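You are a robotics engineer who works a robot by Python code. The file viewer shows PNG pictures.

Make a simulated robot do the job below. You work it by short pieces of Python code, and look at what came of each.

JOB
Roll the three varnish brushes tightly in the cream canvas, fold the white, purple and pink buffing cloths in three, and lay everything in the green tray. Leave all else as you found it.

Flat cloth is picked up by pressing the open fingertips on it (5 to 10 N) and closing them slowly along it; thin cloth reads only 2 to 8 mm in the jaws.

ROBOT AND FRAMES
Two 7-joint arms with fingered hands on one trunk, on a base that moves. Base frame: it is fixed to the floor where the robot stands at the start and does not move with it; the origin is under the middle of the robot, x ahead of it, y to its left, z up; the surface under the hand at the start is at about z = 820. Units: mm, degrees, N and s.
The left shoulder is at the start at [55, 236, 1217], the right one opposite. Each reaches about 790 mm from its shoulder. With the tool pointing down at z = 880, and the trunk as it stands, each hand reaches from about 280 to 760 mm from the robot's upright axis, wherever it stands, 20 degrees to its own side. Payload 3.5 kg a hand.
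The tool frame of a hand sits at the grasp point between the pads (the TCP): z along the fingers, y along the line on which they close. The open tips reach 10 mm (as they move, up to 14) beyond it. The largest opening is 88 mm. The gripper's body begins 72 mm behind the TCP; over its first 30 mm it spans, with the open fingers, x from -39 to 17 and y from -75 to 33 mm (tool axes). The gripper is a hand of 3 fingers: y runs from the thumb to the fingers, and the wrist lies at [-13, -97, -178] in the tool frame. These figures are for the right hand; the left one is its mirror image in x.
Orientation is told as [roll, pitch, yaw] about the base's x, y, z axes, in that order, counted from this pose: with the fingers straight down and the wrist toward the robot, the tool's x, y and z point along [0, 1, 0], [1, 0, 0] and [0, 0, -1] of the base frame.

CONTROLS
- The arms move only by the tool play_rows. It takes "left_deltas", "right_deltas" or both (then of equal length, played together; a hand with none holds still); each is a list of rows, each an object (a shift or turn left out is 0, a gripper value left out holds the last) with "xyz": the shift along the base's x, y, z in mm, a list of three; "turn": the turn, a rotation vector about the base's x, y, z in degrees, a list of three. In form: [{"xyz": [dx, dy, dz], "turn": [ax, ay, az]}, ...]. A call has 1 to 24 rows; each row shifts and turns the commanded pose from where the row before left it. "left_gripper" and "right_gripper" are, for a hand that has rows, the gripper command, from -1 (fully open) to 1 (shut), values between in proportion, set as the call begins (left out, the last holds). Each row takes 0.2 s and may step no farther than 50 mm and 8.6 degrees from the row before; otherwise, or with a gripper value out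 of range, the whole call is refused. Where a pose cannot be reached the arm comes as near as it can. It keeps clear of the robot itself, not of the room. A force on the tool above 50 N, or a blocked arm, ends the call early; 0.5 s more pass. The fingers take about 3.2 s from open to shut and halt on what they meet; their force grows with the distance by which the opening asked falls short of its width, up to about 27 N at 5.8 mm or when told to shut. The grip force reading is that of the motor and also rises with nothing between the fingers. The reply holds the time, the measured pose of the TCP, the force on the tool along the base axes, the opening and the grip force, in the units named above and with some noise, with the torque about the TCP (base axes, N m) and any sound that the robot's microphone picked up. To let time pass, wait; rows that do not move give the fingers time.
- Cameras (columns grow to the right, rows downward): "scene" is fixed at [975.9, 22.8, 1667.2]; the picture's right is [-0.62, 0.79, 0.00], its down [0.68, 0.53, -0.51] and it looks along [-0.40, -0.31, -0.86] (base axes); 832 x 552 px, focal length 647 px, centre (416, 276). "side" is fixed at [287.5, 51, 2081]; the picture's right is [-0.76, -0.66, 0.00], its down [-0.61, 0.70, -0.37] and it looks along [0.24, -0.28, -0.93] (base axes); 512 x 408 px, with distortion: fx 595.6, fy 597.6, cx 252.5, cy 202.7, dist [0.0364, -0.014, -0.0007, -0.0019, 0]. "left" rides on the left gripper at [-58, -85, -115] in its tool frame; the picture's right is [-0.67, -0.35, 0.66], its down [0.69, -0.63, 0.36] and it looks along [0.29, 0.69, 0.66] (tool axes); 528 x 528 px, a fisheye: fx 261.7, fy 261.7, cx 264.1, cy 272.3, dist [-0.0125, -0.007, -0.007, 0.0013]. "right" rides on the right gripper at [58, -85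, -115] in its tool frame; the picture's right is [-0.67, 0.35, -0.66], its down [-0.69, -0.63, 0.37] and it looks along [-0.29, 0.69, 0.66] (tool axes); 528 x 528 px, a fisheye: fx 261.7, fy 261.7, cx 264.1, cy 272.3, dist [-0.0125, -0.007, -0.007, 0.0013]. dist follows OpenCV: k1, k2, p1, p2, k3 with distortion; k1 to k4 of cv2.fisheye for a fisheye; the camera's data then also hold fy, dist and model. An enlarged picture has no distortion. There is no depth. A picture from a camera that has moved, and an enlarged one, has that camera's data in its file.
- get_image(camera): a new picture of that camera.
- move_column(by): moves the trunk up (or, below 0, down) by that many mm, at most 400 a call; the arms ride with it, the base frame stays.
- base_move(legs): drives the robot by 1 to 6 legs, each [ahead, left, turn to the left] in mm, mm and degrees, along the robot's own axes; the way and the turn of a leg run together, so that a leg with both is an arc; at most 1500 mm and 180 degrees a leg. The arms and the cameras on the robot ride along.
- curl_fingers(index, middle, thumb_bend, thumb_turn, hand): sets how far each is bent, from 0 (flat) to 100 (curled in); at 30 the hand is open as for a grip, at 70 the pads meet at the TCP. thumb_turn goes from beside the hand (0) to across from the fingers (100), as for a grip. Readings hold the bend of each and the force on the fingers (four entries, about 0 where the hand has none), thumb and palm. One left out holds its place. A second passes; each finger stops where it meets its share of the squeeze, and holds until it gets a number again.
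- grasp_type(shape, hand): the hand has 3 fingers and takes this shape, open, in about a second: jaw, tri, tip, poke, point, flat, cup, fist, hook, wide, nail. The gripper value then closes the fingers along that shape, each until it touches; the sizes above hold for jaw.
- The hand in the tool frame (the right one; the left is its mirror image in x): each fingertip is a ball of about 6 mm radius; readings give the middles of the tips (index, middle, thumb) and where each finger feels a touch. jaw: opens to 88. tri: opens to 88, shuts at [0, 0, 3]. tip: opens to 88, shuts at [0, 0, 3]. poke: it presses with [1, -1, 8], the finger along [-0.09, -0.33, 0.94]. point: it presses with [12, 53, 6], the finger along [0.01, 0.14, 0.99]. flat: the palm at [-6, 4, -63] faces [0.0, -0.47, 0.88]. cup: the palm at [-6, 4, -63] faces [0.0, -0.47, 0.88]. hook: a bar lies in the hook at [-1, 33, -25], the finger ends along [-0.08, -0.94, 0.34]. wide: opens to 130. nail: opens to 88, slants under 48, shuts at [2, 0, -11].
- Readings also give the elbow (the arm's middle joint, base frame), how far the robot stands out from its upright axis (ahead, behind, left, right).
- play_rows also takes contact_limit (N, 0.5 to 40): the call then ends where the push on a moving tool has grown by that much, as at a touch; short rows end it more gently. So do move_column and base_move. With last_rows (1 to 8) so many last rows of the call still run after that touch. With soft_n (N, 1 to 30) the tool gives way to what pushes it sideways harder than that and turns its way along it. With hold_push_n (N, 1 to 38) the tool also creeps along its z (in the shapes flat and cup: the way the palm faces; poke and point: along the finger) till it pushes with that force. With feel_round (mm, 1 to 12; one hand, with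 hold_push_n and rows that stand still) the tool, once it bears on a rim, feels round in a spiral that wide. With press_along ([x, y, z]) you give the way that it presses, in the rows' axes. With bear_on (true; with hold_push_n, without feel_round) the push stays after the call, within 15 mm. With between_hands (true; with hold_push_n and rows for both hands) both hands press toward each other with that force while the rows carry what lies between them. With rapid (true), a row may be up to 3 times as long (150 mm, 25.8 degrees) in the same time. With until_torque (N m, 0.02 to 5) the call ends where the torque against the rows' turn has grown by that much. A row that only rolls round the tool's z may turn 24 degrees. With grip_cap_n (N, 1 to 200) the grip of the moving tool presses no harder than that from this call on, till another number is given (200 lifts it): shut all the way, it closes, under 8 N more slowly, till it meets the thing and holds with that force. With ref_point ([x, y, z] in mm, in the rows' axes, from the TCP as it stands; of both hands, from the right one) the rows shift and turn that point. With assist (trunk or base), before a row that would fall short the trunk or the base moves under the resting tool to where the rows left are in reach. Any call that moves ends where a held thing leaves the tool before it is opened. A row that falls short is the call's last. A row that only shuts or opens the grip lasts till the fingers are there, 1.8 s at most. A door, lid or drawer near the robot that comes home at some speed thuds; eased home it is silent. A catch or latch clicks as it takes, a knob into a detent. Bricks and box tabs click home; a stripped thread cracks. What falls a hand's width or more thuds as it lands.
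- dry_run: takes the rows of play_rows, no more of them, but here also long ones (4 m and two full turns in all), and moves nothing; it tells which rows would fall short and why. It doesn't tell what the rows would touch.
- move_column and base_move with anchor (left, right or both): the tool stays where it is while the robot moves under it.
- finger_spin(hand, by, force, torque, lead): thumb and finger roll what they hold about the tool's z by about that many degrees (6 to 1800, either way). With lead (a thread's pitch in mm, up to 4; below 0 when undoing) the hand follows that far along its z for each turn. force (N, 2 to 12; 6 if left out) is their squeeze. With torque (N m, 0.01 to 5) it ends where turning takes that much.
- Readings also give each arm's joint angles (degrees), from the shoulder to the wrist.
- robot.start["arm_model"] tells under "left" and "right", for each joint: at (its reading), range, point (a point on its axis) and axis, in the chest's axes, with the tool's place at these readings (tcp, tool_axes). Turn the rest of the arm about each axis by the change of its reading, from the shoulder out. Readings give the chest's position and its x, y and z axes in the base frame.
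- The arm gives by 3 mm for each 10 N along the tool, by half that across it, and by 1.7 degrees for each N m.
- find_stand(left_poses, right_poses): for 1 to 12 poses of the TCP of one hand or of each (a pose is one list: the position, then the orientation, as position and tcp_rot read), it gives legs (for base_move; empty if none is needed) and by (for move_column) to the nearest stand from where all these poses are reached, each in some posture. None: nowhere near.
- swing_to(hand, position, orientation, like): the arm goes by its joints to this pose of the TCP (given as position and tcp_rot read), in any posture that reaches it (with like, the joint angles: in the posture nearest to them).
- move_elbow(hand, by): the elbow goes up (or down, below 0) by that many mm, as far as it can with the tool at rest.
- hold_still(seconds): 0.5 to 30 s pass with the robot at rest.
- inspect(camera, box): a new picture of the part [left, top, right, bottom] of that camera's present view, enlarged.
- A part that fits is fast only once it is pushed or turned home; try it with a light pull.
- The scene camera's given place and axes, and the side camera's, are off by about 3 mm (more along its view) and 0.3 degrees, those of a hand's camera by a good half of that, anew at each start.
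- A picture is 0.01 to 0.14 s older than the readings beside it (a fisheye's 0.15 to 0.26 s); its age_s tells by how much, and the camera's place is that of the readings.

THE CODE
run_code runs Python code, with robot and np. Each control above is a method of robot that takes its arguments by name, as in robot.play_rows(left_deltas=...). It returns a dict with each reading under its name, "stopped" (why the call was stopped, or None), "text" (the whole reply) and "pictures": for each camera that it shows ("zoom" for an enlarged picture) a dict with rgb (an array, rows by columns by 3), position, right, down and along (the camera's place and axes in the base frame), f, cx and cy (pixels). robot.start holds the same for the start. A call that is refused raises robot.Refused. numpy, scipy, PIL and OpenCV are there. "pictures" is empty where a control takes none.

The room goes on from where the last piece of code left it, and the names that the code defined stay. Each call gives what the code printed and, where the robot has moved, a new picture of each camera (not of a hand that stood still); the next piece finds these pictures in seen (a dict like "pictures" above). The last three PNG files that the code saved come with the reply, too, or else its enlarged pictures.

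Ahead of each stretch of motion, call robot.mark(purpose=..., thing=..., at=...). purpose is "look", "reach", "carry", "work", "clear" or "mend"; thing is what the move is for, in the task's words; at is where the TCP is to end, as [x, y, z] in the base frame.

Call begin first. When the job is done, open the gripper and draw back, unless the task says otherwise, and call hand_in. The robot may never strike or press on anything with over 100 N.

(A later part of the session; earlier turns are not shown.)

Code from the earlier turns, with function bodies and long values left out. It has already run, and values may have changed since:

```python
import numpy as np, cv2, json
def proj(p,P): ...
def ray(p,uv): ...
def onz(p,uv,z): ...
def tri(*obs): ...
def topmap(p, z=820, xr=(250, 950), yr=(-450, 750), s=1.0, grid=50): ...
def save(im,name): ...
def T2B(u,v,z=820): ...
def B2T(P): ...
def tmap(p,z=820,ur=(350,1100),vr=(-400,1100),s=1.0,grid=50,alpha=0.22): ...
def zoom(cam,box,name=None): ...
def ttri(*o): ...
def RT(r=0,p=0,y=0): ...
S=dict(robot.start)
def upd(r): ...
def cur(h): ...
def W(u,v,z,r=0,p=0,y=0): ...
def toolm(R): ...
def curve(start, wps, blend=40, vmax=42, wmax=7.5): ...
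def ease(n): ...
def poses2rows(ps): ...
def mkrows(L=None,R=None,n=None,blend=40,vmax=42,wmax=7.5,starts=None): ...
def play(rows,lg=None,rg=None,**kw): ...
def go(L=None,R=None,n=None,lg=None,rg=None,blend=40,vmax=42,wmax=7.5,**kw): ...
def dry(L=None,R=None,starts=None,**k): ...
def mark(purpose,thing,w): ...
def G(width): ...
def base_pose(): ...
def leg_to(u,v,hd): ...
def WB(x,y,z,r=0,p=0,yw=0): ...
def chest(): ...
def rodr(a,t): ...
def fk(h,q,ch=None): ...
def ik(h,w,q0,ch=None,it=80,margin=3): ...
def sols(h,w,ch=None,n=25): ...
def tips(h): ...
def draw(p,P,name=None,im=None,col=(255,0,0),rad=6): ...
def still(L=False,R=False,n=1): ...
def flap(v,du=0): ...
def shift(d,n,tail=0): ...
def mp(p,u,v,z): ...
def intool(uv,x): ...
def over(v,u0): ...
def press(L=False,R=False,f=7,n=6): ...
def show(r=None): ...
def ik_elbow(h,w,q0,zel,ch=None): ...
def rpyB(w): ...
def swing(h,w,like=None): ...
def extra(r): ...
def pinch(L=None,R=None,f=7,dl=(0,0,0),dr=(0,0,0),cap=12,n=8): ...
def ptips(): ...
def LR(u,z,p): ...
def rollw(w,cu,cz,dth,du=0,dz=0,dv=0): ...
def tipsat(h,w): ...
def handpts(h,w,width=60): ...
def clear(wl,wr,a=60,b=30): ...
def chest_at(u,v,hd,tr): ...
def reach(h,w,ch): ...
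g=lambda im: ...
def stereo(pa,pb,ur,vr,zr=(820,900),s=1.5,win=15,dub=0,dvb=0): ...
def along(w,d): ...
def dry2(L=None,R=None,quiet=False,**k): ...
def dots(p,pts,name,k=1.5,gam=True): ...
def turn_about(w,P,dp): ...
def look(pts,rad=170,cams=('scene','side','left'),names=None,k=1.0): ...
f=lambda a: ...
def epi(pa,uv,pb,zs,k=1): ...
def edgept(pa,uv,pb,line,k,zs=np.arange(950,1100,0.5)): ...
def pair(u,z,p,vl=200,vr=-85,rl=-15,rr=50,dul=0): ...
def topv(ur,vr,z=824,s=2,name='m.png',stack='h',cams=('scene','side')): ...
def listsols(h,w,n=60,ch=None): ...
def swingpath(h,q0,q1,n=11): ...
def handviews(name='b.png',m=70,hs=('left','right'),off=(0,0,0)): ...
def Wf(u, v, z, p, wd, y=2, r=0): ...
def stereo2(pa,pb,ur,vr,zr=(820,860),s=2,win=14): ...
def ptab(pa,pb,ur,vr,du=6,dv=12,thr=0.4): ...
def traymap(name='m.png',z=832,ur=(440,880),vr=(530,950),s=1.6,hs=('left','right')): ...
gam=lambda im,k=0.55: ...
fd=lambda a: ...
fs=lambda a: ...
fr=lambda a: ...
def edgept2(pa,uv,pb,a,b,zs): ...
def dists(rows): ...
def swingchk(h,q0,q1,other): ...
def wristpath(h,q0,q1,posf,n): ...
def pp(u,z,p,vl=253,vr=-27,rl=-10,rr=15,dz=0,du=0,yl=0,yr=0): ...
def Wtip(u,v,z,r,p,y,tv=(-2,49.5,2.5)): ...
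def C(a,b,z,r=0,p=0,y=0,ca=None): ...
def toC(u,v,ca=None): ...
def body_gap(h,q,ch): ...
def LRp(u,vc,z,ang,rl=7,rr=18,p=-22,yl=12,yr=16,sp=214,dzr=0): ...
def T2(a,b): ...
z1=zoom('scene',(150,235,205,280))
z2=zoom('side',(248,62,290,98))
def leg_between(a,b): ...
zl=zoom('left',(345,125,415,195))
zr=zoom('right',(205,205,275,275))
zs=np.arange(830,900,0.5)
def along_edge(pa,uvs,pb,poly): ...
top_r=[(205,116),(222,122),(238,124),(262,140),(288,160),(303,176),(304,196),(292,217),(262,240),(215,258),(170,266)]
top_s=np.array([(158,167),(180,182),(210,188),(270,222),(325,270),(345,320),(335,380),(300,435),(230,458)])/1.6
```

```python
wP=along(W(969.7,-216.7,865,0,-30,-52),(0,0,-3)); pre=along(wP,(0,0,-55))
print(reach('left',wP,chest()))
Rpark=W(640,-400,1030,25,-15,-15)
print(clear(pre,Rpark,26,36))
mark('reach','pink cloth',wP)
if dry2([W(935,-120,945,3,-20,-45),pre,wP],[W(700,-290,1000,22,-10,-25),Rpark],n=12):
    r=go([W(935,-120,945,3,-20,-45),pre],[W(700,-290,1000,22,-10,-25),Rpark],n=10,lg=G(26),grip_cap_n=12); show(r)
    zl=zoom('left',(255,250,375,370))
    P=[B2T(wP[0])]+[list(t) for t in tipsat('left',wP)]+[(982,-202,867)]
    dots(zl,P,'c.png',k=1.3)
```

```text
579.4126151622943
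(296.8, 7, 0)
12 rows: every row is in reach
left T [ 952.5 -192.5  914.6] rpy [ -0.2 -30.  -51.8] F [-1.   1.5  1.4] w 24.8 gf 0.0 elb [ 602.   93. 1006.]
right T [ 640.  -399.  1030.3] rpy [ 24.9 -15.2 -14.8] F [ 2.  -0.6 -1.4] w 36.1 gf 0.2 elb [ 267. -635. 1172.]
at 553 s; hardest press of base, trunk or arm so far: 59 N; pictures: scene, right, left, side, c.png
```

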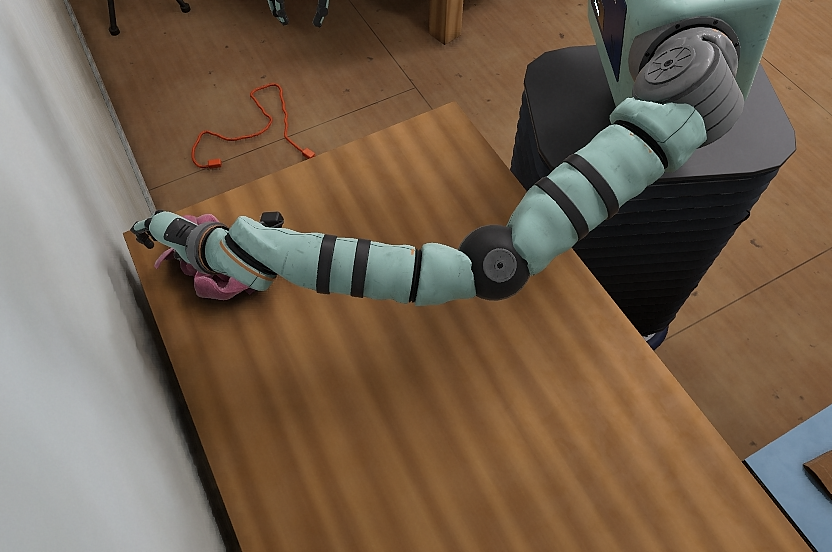

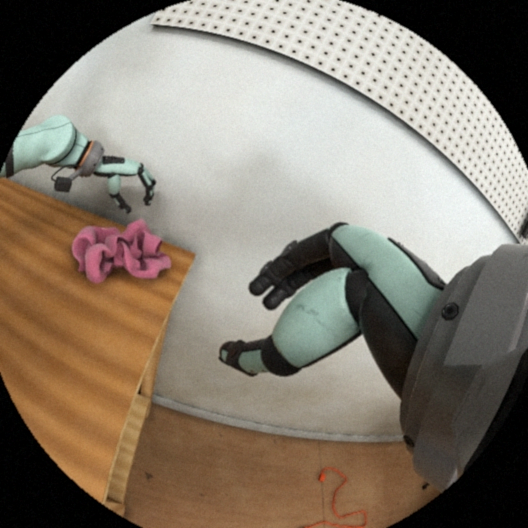

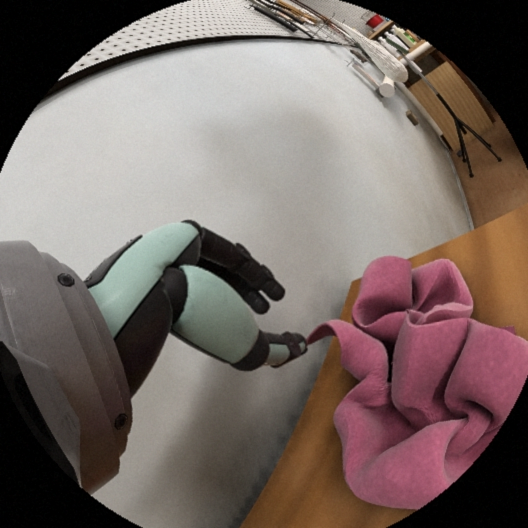

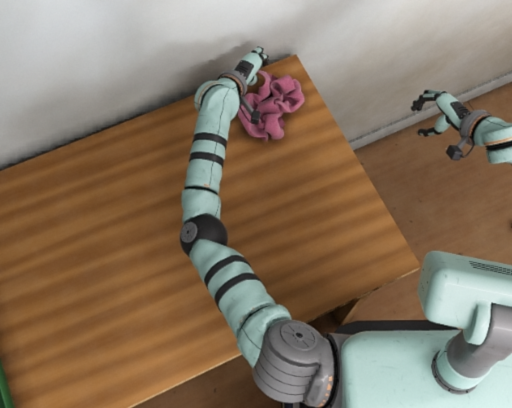

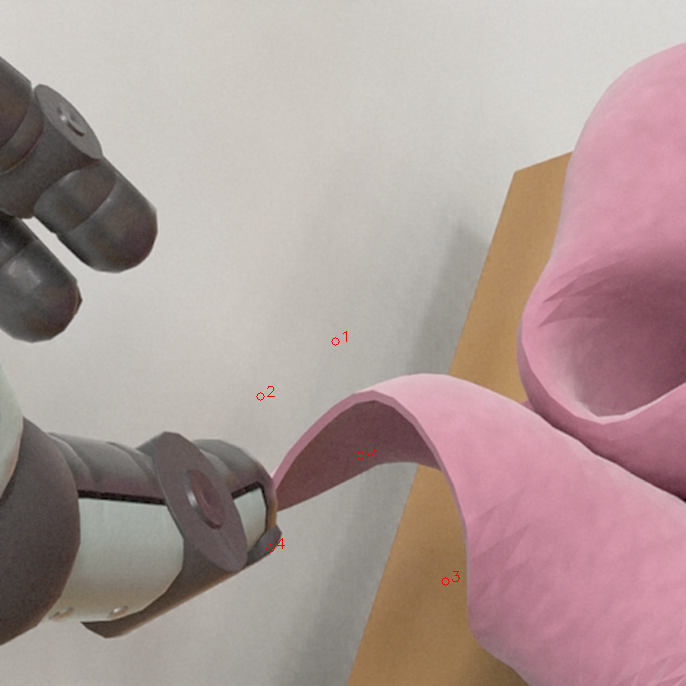

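```python
wP2=along(wP,(1.5,1.5,0))
r=go(L=wP2,n=6); show(r)
hv=handviews(m=65,hs=('left',))
o=look([(970,-215,865)],rad=50,cams=('scene','right'))
```

```text
left T [ 970.5 -215.   868.8] rpy [ -0.2 -29.9 -51.8] F [0.5 1.9 2.1] w 24.8 gf 0.0 elb [ 603.   32. 1007.]
right T [ 640.1 -399.1 1030.3] rpy [ 24.9 -15.2 -14.9] F [ 2.  -0.6 -1.3] w 36.1 gf 0.0 elb [ 267. -635. 1172.]
at 555 s; hardest press of base, trunk or arm so far: 59 N; pictures: scene, left, side, b.png, k_scene.png, k_right.png
```

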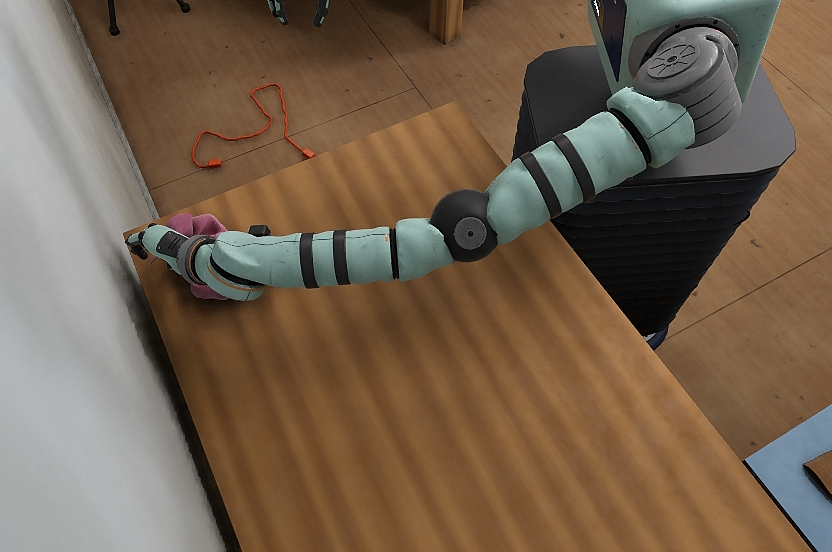

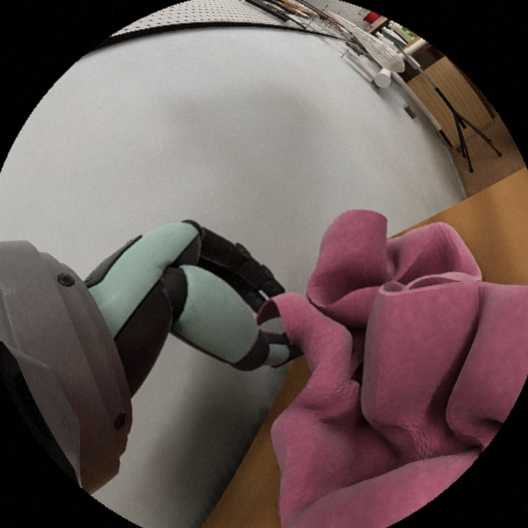

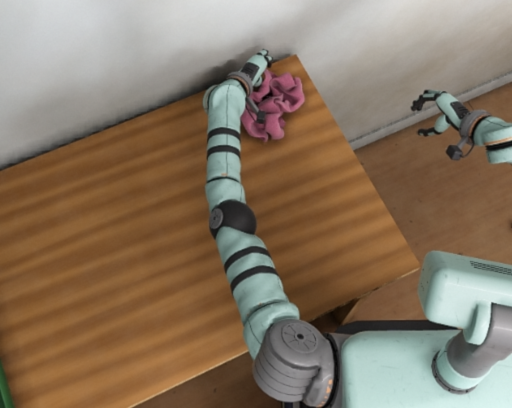

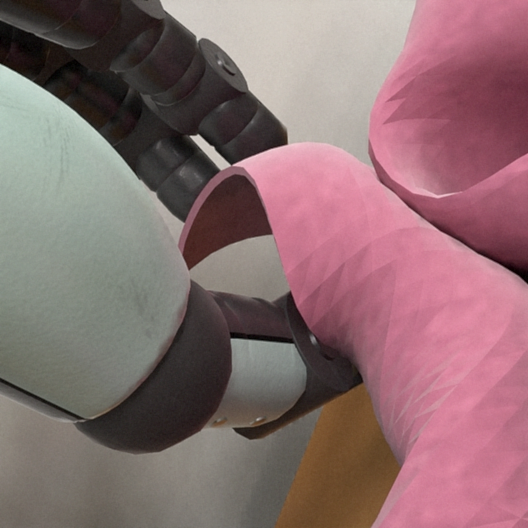

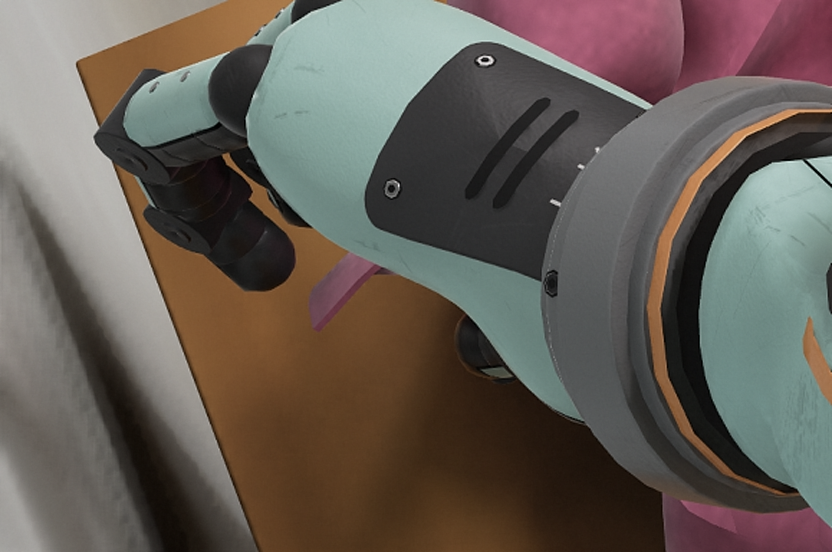

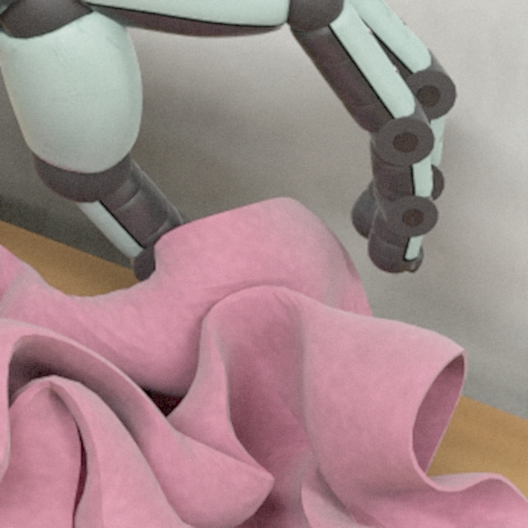

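```python
r=play(still(True,False,6),lg=1,grip_cap_n=12); show(r); ptips()
L=[W(955,-205,930,0,-28,-48),W(880,-190,1050,3,-20,-35),W(800,-175,1165,5,-15,-25)]
mark('carry','pink cloth',L[-1])
if dry2(L=L,n=13):
    r=go(L=L,n=13); show(r)
    o=look([(800,-175,1165),(850,-190,830)],rad=110,cams=('scene','side','right'))
```

```text
left T [ 970.6 -215.2  869. ] rpy [ -0.2 -29.9 -51.8] F [0.5 1.7 1.9] w 0.0 gf 11.1 elb [ 603.   32. 1007.]
right T [ 640.1 -399.2 1030.3] rpy [ 24.9 -15.2 -14.9] F [ 2.  -0.6 -1.3] w 36.1 gf 0.0 elb [ 267. -635. 1172.]
left [[967.5, -219.6, 867.6], [980.7, -212.7, 866.4], [968.1, -211.3, 862.0]]
right [[664.4, -399.4, 1036.0], [662.5, -411.9, 1030.5], [617.6, -392.5, 1021.4]]
13 rows: every row is in reach
left T [ 799.  -175.4 1164.9] rpy [  5.3 -15.  -25.5] F [0.  0.7 0.2] w 0.0 gf 12.0 elb [ 616.  124. 1166.]
right T [ 640.1 -399.3 1030.2] rpy [ 24.9 -15.2 -14.9] F [ 1.  -1.6 -2.4] w 36.1 gf 0.0 elb [ 267. -635. 1172.]
at 563 s; hardest press of base, trunk or arm so far: 59 N; pictures: scene, left, side, k_scene.png, k_side.png, k_right.png
```

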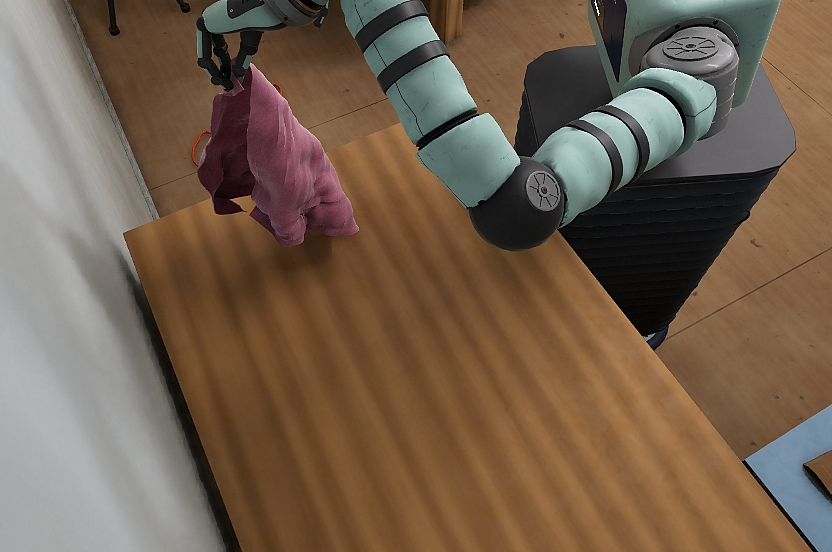

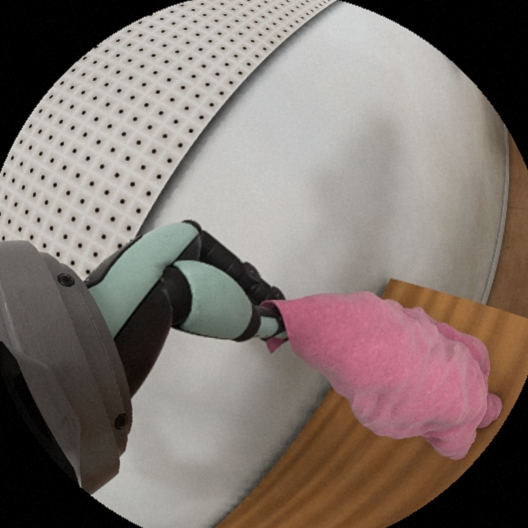

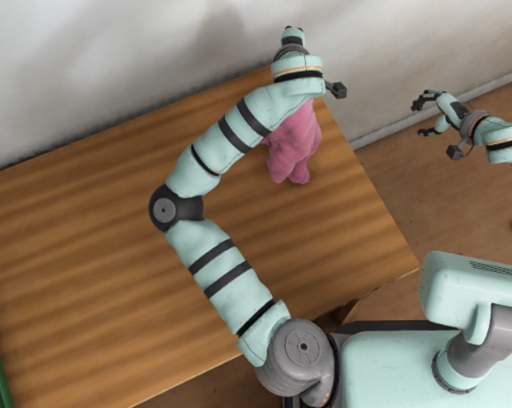

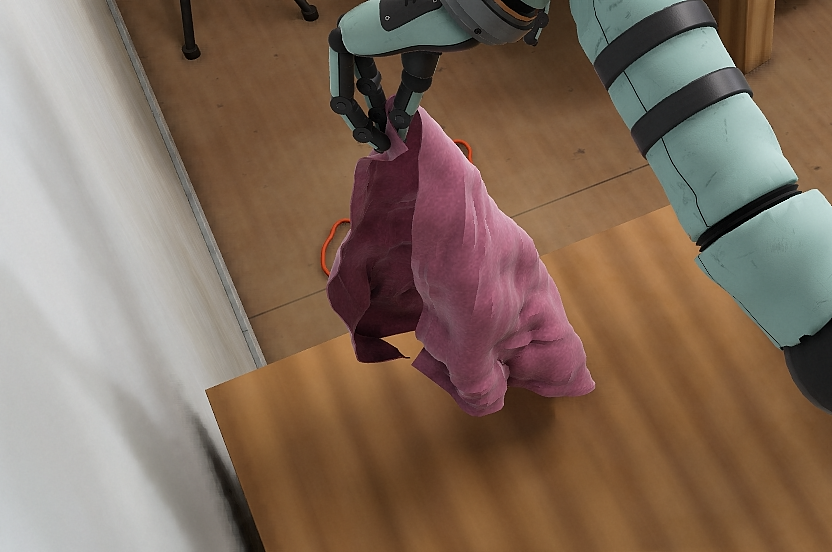

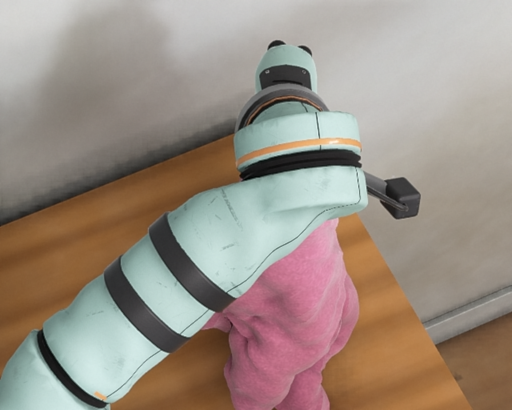

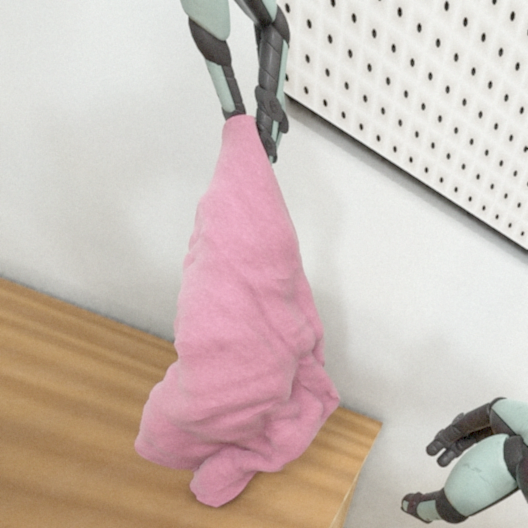

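```python
print(S["left joints allow a turn about the tool's z of"],S['left_joint angles'])
mark('carry','pink cloth',W(760,120,1255))
r=upd(robot.move_column(by=90)); print(extra(r),r['stopped']); show(r)
r=upd(robot.base_move(legs=[leg_to(150,70,0)])); print(extra(r),r['stopped'],base_pose()); show(r)
print(S["left joints allow a turn about the tool's z of"],S['left_joint angles'],S['right_joint angles'])
p=B2T(cur('left')[0])
o=look([tuple(p),(p[0],p[1],900)],rad=110,cams=('scene','side','right'))
```

```text
[120.0, -100.0] [91.3, 62.4, -39.7, 98.0, 91.1, -110.5, 80.5]
[] None
left T [ 800.1 -175.8 1254. ] rpy [  5.2 -14.9 -25.5] F [-0.9  0.7 -1. ] w 0.0 gf 12.0 elb [ 588.  125. 1272.]
right T [ 640.9 -399.8 1118.7] rpy [ 24.9 -14.9 -14.8] F [ 0.8 -0.5 -3.3] w 36.1 gf 0.0 elb [ 256. -615. 1203.]
[] None (np.float64(152.89851818618178), np.float64(73.46552345467798), np.float64(-1.5))
left T [ 773.9  282.4 1255.3] rpy [  5.1 -15.   -2.3] F [-0.1 -0.7 -0.4] w 0.0 gf 12.5 elb [ 462.  474. 1273.]
right T [ 715.7   13.5 1120.6] rpy [ 24.8 -15.    8.3] F [ 2.7  0.1 -1.3] w 36.1 gf 0.1 elb [ 448. -338. 1204.]
[120.0, -100.0] [88.7, 59.2, -46.1, 90.4, 87.2, -101.6, 74.6] [76.5, 54.2, -57.0, 106.4, 69.7, -61.6, 88.8]
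at 569 s; hardest press of base, trunk or arm so far: 59 N; pictures: scene, right, left, side, k_scene.png, k_side.png, k_right.png
```

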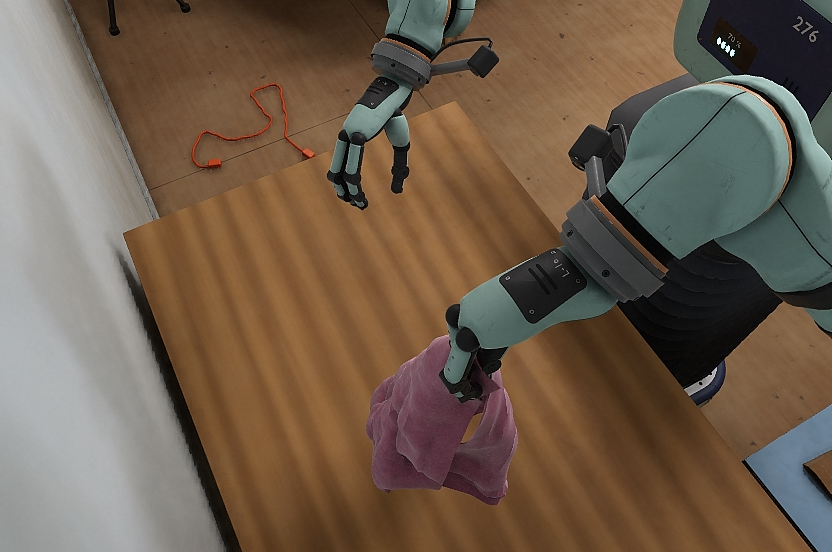

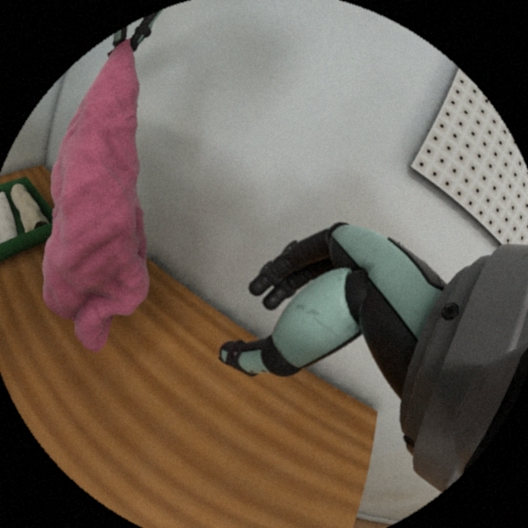

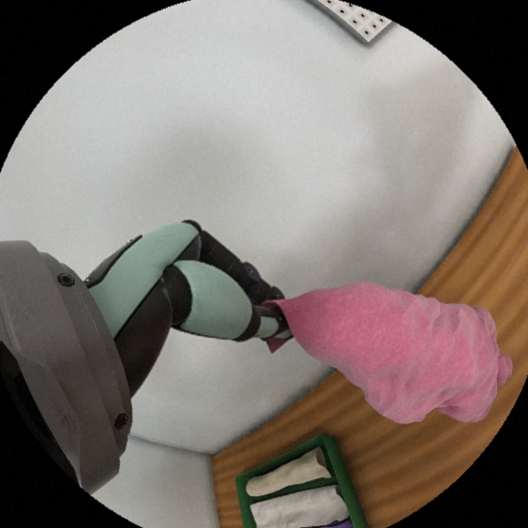

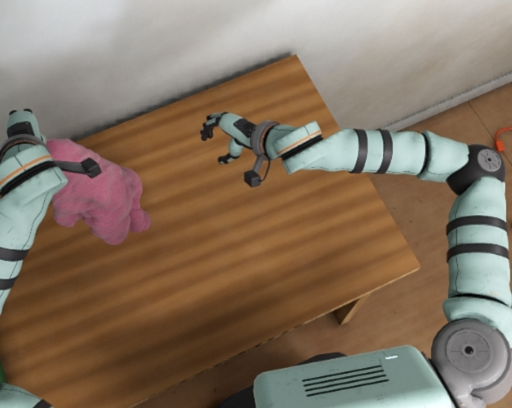

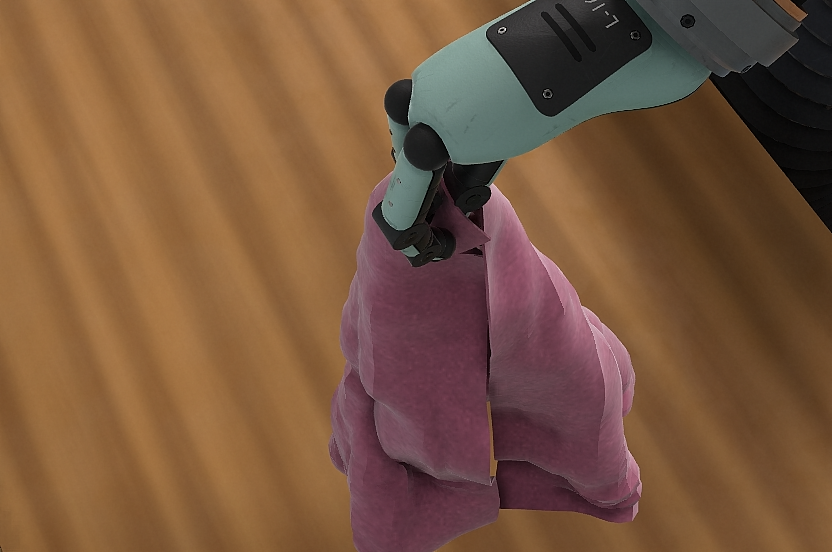

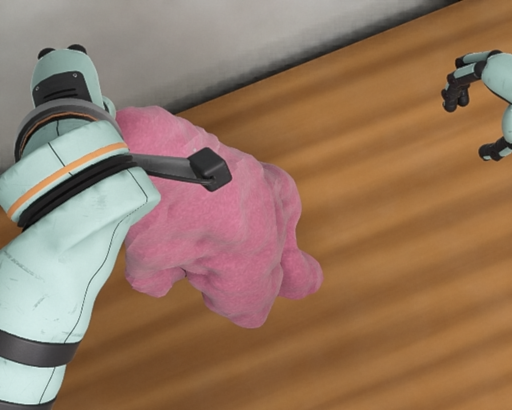

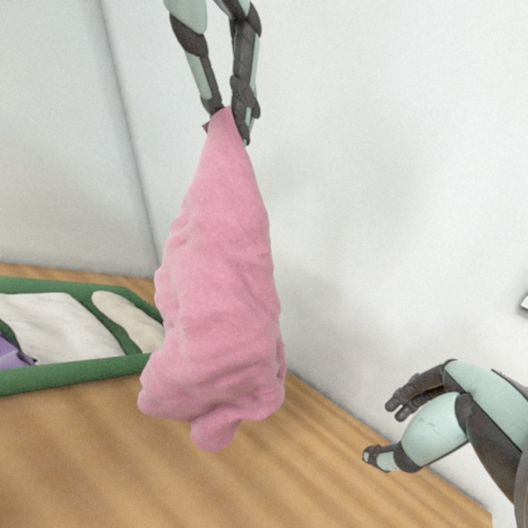

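```python
o=look([(774,282,1255),(774,282,900)],rad=130,cams=('scene','side','right'))
for c in ('scene','side'): save(gam(o[c]['rgb'],0.7),'k_%s.png'%c)
ql=S['left_joint angles']
for (u,v,z) in [(580,100,1190),(580,200,1190),(600,280,1190)]:
    for (r_,p_,y_) in [(0,0,100),(20,0,90),(20,15,90),(0,20,100),(30,20,75)]:
        q=np.array(ql,float); ok=True
        f,c=curve(cur('left'),[W(u,v,z,r_,p_,y_)])
        for t in np.linspace(0,c,12):
            q,e,pts=ik('left',f(t),q)
        print((u,v,z),(r_,p_,y_),q.round(),round(e,1),B2T(pts[3]).round())
```

```text
(580, 100, 1190) (0, 0, 100) [ 156.   25. -134.   97.  161.  -86.  169.] 86.6 [ 363.  244. 1491.]
(580, 100, 1190) (20, 0, 90) [ 142.   31. -120.   90.  161. -107.  169.] 92.0 [ 420.  278. 1452.]
(580, 100, 1190) (20, 15, 90) [ 136.   39. -112.   92.  161. -103.  169.] 72.0 [ 435.  326. 1438.]
(580, 100, 1190) (0, 20, 100) [ 154.   37. -131.  102.  161.  -75.  169.] 59.1 [ 373.  306. 1493.]
(580, 100, 1190) (30, 20, 75) [ 123.   39.  -94.   87.  161. -123.  169.] 68.3 [ 472.  335. 1387.]
(580, 200, 1190) (0, 0, 100) [ 159.   32. -144.  105.  161.  -88.  169.] 51.4 [ 351.  281. 1504.]
(580, 200, 1190) (20, 0, 90) [ 145.   41. -128.   98.  161. -110.  169.] 63.9 [ 407.  330. 1465.]
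(580, 200, 1190) (20, 15, 90) [ 138.   51. -118.   99.  161. -109.  169.] 51.1 [ 416.  387. 1443.]
(580, 200, 1190) (0, 20, 100) [ 156.   47. -139.  107.  161.  -82.  169.] 29.2 [ 357.  357. 1497.]
(580, 200, 1190) (30, 20, 75) [ 137.   52. -117.   92.  161. -115.  151.] 71.1 [ 437.  412. 1407.]
(600, 280, 1190) (0, 0, 100) [ 152.   42. -144.   98.  161. -102.  169.] 24.7 [ 378.  337. 1487.]
(600, 280, 1190) (20, 0, 90) [ 143.   46. -133.   95.  161. -119.  169.] 53.1 [ 421.  400. 1432.]
(600, 280, 1190) (20, 15, 90) [ 136.   58. -122.   96.  161. -117.  165.] 35.0 [ 411.  429. 1427.]
(600, 280, 1190) (0, 20, 100) [ 152.   55. -141.  102.  161.  -94.  169.] 4.8 [ 364.  403. 1479.]
(600, 280, 1190) (30, 20, 75) [ 138.   56. -126.   90.  161. -119.  142.] 50.8 [ 422.  438. 1409.]
at 573 s; hardest press of base, trunk or arm so far: 59 N; pictures: k_right.png, k_scene.png, k_side.png
```

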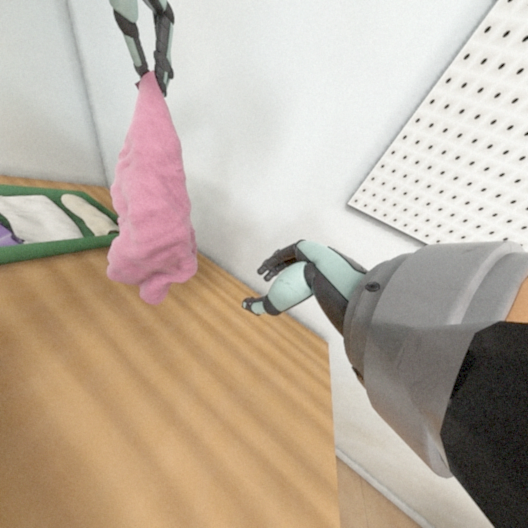

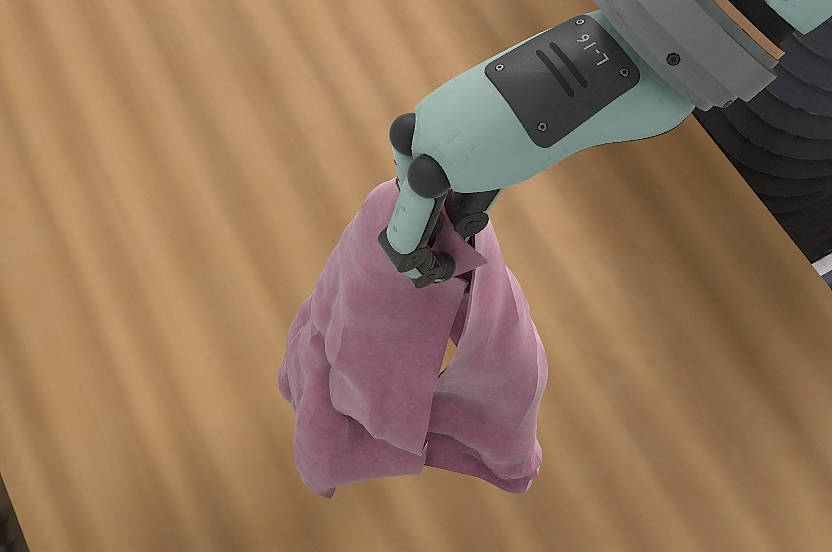

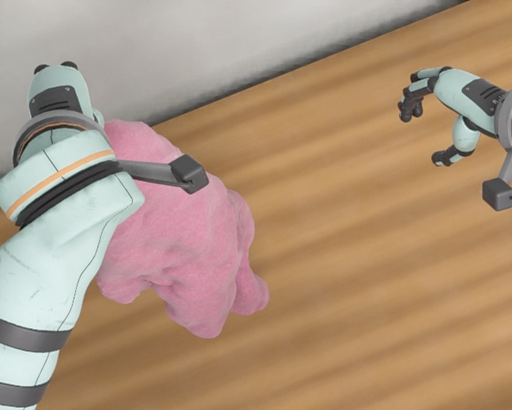

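```python
print('blob',ttri((o['side'],(262,300)),(o['right'],(153,298))))
print('left bulge',ttri((o['side'],(122,298)),(o['scene'],(525,488))))
for z in (980,1010,1040): print('seam bottom',z,B2T(onz(o['scene'],(426,468),z)).round())
def track(h,wps,q0=None,start=None,n=14,ch=None):
    q=np.array(S[h+'_joint angles'] if q0 is None else q0,float); f,c=curve(start or cur(h),wps); emax=0
    for t in np.linspace(0,c,n):
        q,e,pts=ik(h,f(t),q,ch); emax=max(emax,e)
    return q,emax,B2T(pts[3])
for (u,v,z) in [(580,80,1170),(580,150,1170),(580,220,1170)]:
    for (r_,p_) in [(0,0),(0,20),(-15,20),(15,15),(0,-15)]:
        best=None
        for y_ in range(20,111,10):
            q,e,el=track('left',[W(u,v,z,r_,p_,y_)])
            if e<1.5: best=(y_,q.round(),el.round())
            else: break
        print((u,v,z),(r_,p_),best)
```

```text
blob (array([716.8, 217.6, 909.5]), [1.4, 1.4])
left bulge (array([ 738.7,  344.5, 1000.1]), [6.9, 6.9])
seam bottom 980 [776. 313. 980.]
seam bottom 1010 [ 781.  317. 1010.]
seam bottom 1040 [ 786.  321. 1040.]
(580, 80, 1170) (0, 0) (60, array([ 145.,   24., -115.,   92.,  153., -106.,  169.]), array([ 406.,  242., 1458.]))
(580, 80, 1170) (0, 20) (70, array([ 140.,   35., -111.,   92.,  158.,  -99.,  169.]), array([ 427.,  300., 1448.]))
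(580, 80, 1170) (-15, 20) (70, array([ 154.,   33., -126.,  104.,  150.,  -73.,  169.]), array([ 371.,  281., 1492.]))
(580, 80, 1170) (15, 15) (50, array([ 125.,   30.,  -93.,   82.,  161., -132.,  165.]), array([ 472.,  288., 1388.]))
(580, 80, 1170) (0, -15) (60, array([ 153.,   12., -124.,   90.,  156., -106.,  169.]), array([ 369.,  177., 1460.]))
(580, 150, 1170) (0, 0) (70, array([ 150.,   31., -126.,  100.,  156., -101.,  169.]), array([ 389.,  273., 1479.]))
(580, 150, 1170) (0, 20) (80, array([ 145.,   43., -122.,  100.,  159.,  -94.,  169.]), array([ 402.,  340., 1468.]))
(580, 150, 1170) (-15, 20) (80, array([ 160.,   37., -137.,  111.,  152.,  -68.,  169.]), array([ 345.,  304., 1509.]))
(580, 150, 1170) (15, 15) (60, array([ 131.,   41., -105.,   92.,  161., -122.,  162.]), array([ 450.,  340., 1419.]))
(580, 150, 1170) (0, -15) (70, array([ 156.,   16., -134.,   98.,  159., -101.,  169.]), array([ 360.,  199., 1478.]))
(580, 220, 1170) (0, 0) (80, array([ 153.,   36., -136.,  105.,  156.,  -97.,  169.]), array([ 376.,  304., 1491.]))
(580, 220, 1170) (0, 20) (90, array([ 150.,   50., -134.,  106.,  160.,  -90.,  169.]), array([ 377.,  375., 1480.]))
(580, 220, 1170) (-15, 20) (80, array([ 159.,   50., -140.,  118.,  142.,  -71.,  169.]), array([ 341.,  376., 1502.]))
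(580, 220, 1170) (15, 15) (60, array([ 122.,   54.,  -95.,  100.,  159., -133.,  169.]), array([ 450.,  413., 1389.]))
(580, 220, 1170) (0, -15) (80, array([ 157.,   21., -143.,  103.,  159.,  -99.,  169.]), array([ 360.,  225., 1488.]))
at 573 s; hardest press of base, trunk or arm so far: 59 N; pictures: none, as the robot has not moved
```

```python
ims=[]
for i in range(3):
    z=zoom('scene',(340,310,560,530)); ims.append(cv2.resize(gam(z['rgb'],0.7),None,fx=0.62,fy=0.62)); 
    import time; time.sleep(0.35)
save(np.hstack(ims),'a.png')
P1=W(570,170,1200,-8,12,55)
print(dry2(L=[W(680,230,1240,0,0,28),P1],R=W(620,-230,1080,22,-15,0),n=12))
print(track('left',[P1,W(570,170,1080,-8,12,55),W(700,130,970,-8,8,45),W(820,140,885,-5,0,25)]))
```

```text
12 rows: every row is in reach
True
(array([  92.70790629,   16.98023225, -114.30635987,   46.85707876,
         90.03382803,  -56.81316095,  110.92173401]), 0.3466198010096512, array([ 514.58029549,  275.75838822, 1193.33829761]))
at 573 s; hardest press of base, trunk or arm so far: 59 N; pictures: scene, side, a.png
```

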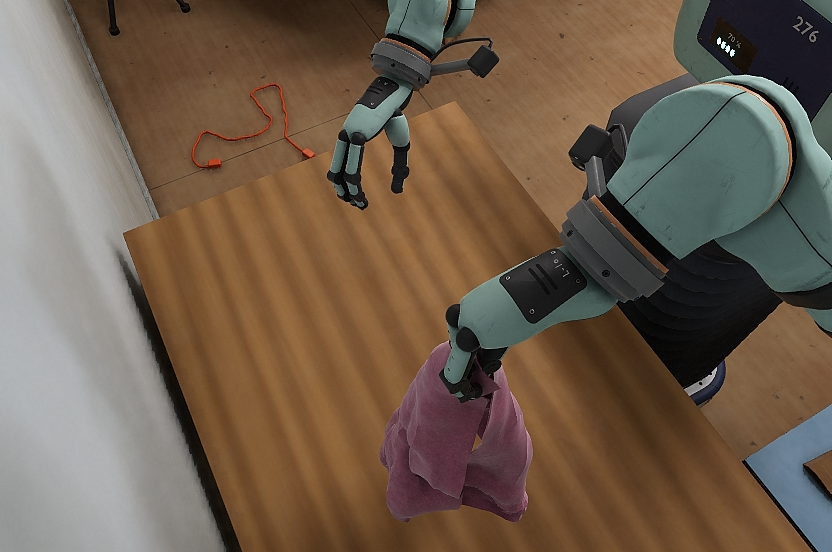

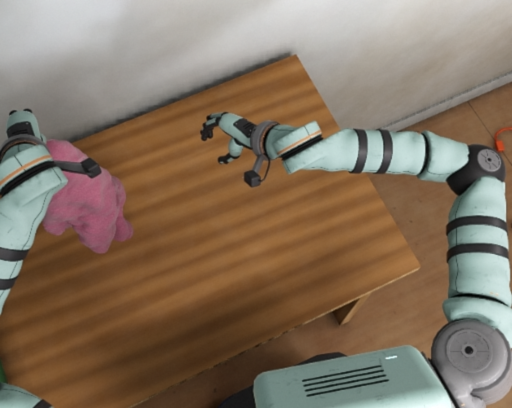

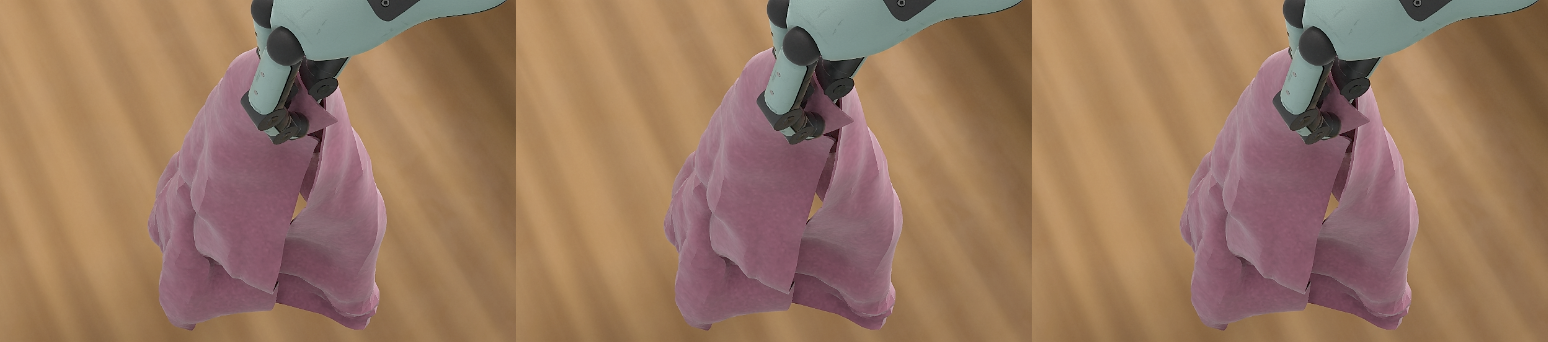

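```python
P2=W(572,168,1095,-8,12,56)
mark('work','pink cloth',P2)
r=go([W(680,230,1240,0,0,28),P1],W(620,-230,1080,22,-15,0),n=16); show(r)
r=go(L=P2,n=8); show(r); print(S['left_joint angles'])
o=look([(572,168,1095),(572,168,830)],rad=120,cams=('scene','side','right'))
for c in ('scene','side'): save(gam(o[c]['rgb'],0.7),'k_%s.png'%c)
```

```text
left T [ 569.7  168.9 1201. ] rpy [-7.7 11.8 55. ] F [ 0.7 -0.3  0.2] w 0.0 gf 11.9 elb [ 414.  413. 1432.]
right T [ 619.9 -230.6 1079.6] rpy [ 22.4 -14.9   0. ] F [ 2.6 -0.5 -2.3] w 36.1 gf 0.1 elb [ 245. -457. 1275.]
left T [ 572.5  168.1 1095.1] rpy [-8.  12.2 55.8] F [-0.6  0.2  2.1] w 0.0 gf 12.2 elb [ 430.  381. 1429.]
right T [ 619.3 -230.8 1078.8] rpy [ 22.4 -14.9   0. ] F [ 3.2 -1.  -2.6] w 36.1 gf 0.0 elb [ 245. -457. 1275.]
[133.1, 50.2, -114.1, 120.7, 123.1, -85.6, 172.3]
at 581 s; hardest press of base, trunk or arm so far: 59 N; pictures: scene, right, left, side, k_right.png, k_scene.png, k_side.png
```

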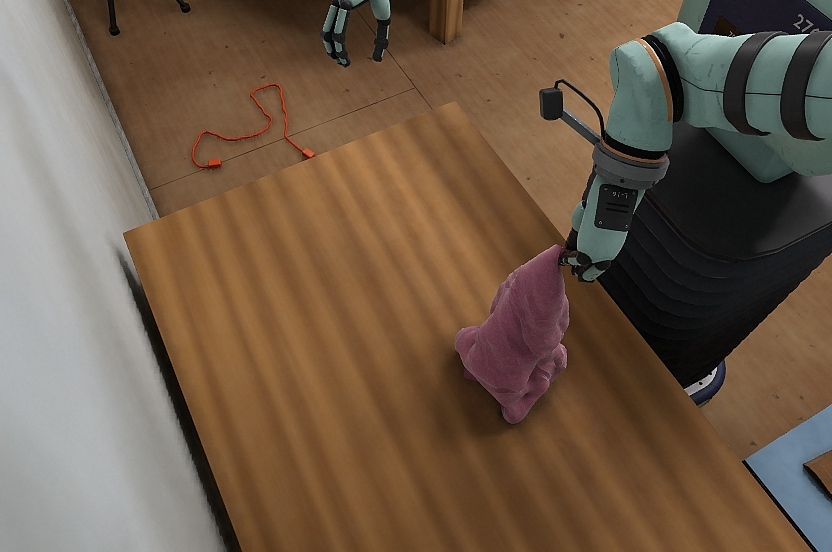

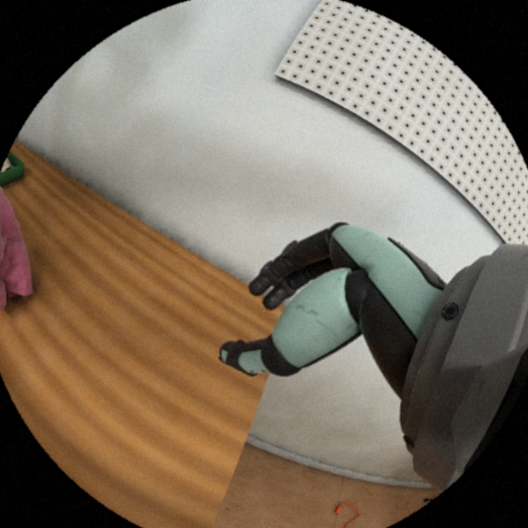

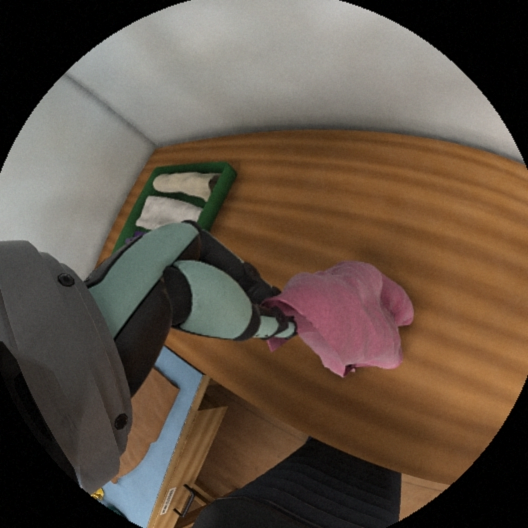

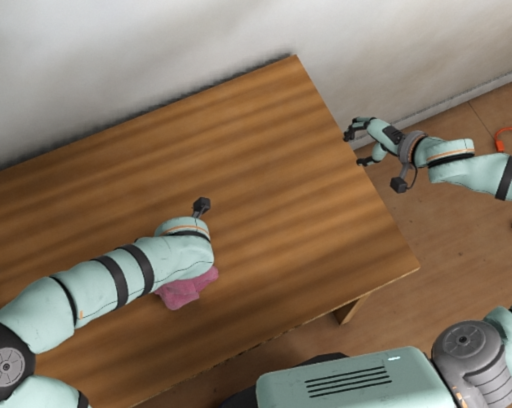

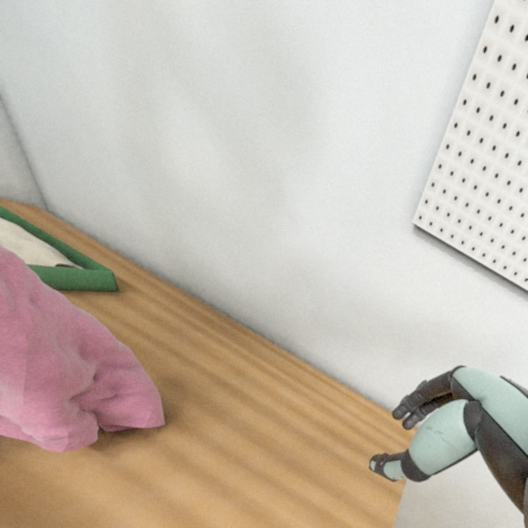

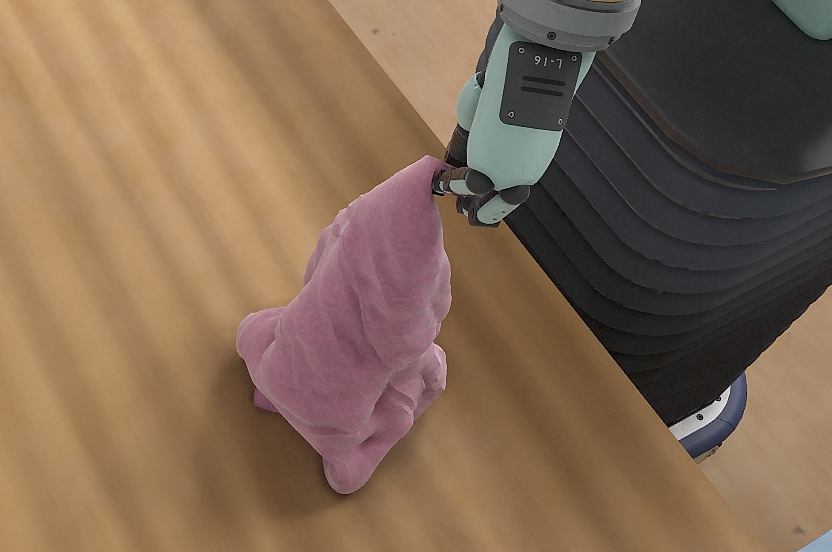

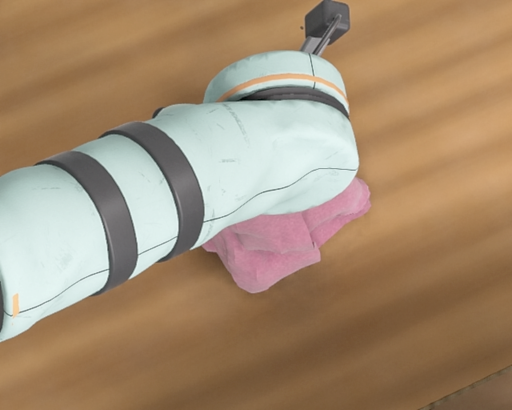

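```python
L=[W(650,140,1055,-8,10,52),W(750,108,975,-8,6,42),W(825,105,885,-6,0,28)]
mark('work','pink cloth',L[-1])
if dry2(L=L,n=16):
    r=go(L=L,n=16); show(r); print(S['left_joint angles'])
    o=topv((480,900),(-60,320),z=840,s=2)
    sc=zoom('scene',(330,290,590,470)); save(gam(sc['rgb'],0.7),'a.png')
```

```text
16 rows: every row is in reach
left T [825.5 105.  884.5] rpy [-6.2  0.  28. ] F [1.  0.3 0.9] w 0.0 gf 12.5 elb [ 506.  242. 1174.]
right T [ 619.4 -231.2 1078.9] rpy [ 22.4 -14.9   0. ] F [ 3.1 -0.5 -4. ] w 36.1 gf 0.0 elb [ 244. -458. 1276.]
[90.1, 10.5, -108.3, 36.7, 89.9, -61.2, 110.3]
at 586 s; hardest press of base, trunk or arm so far: 59 N; pictures: scene, left, side, m.png, a.png
```

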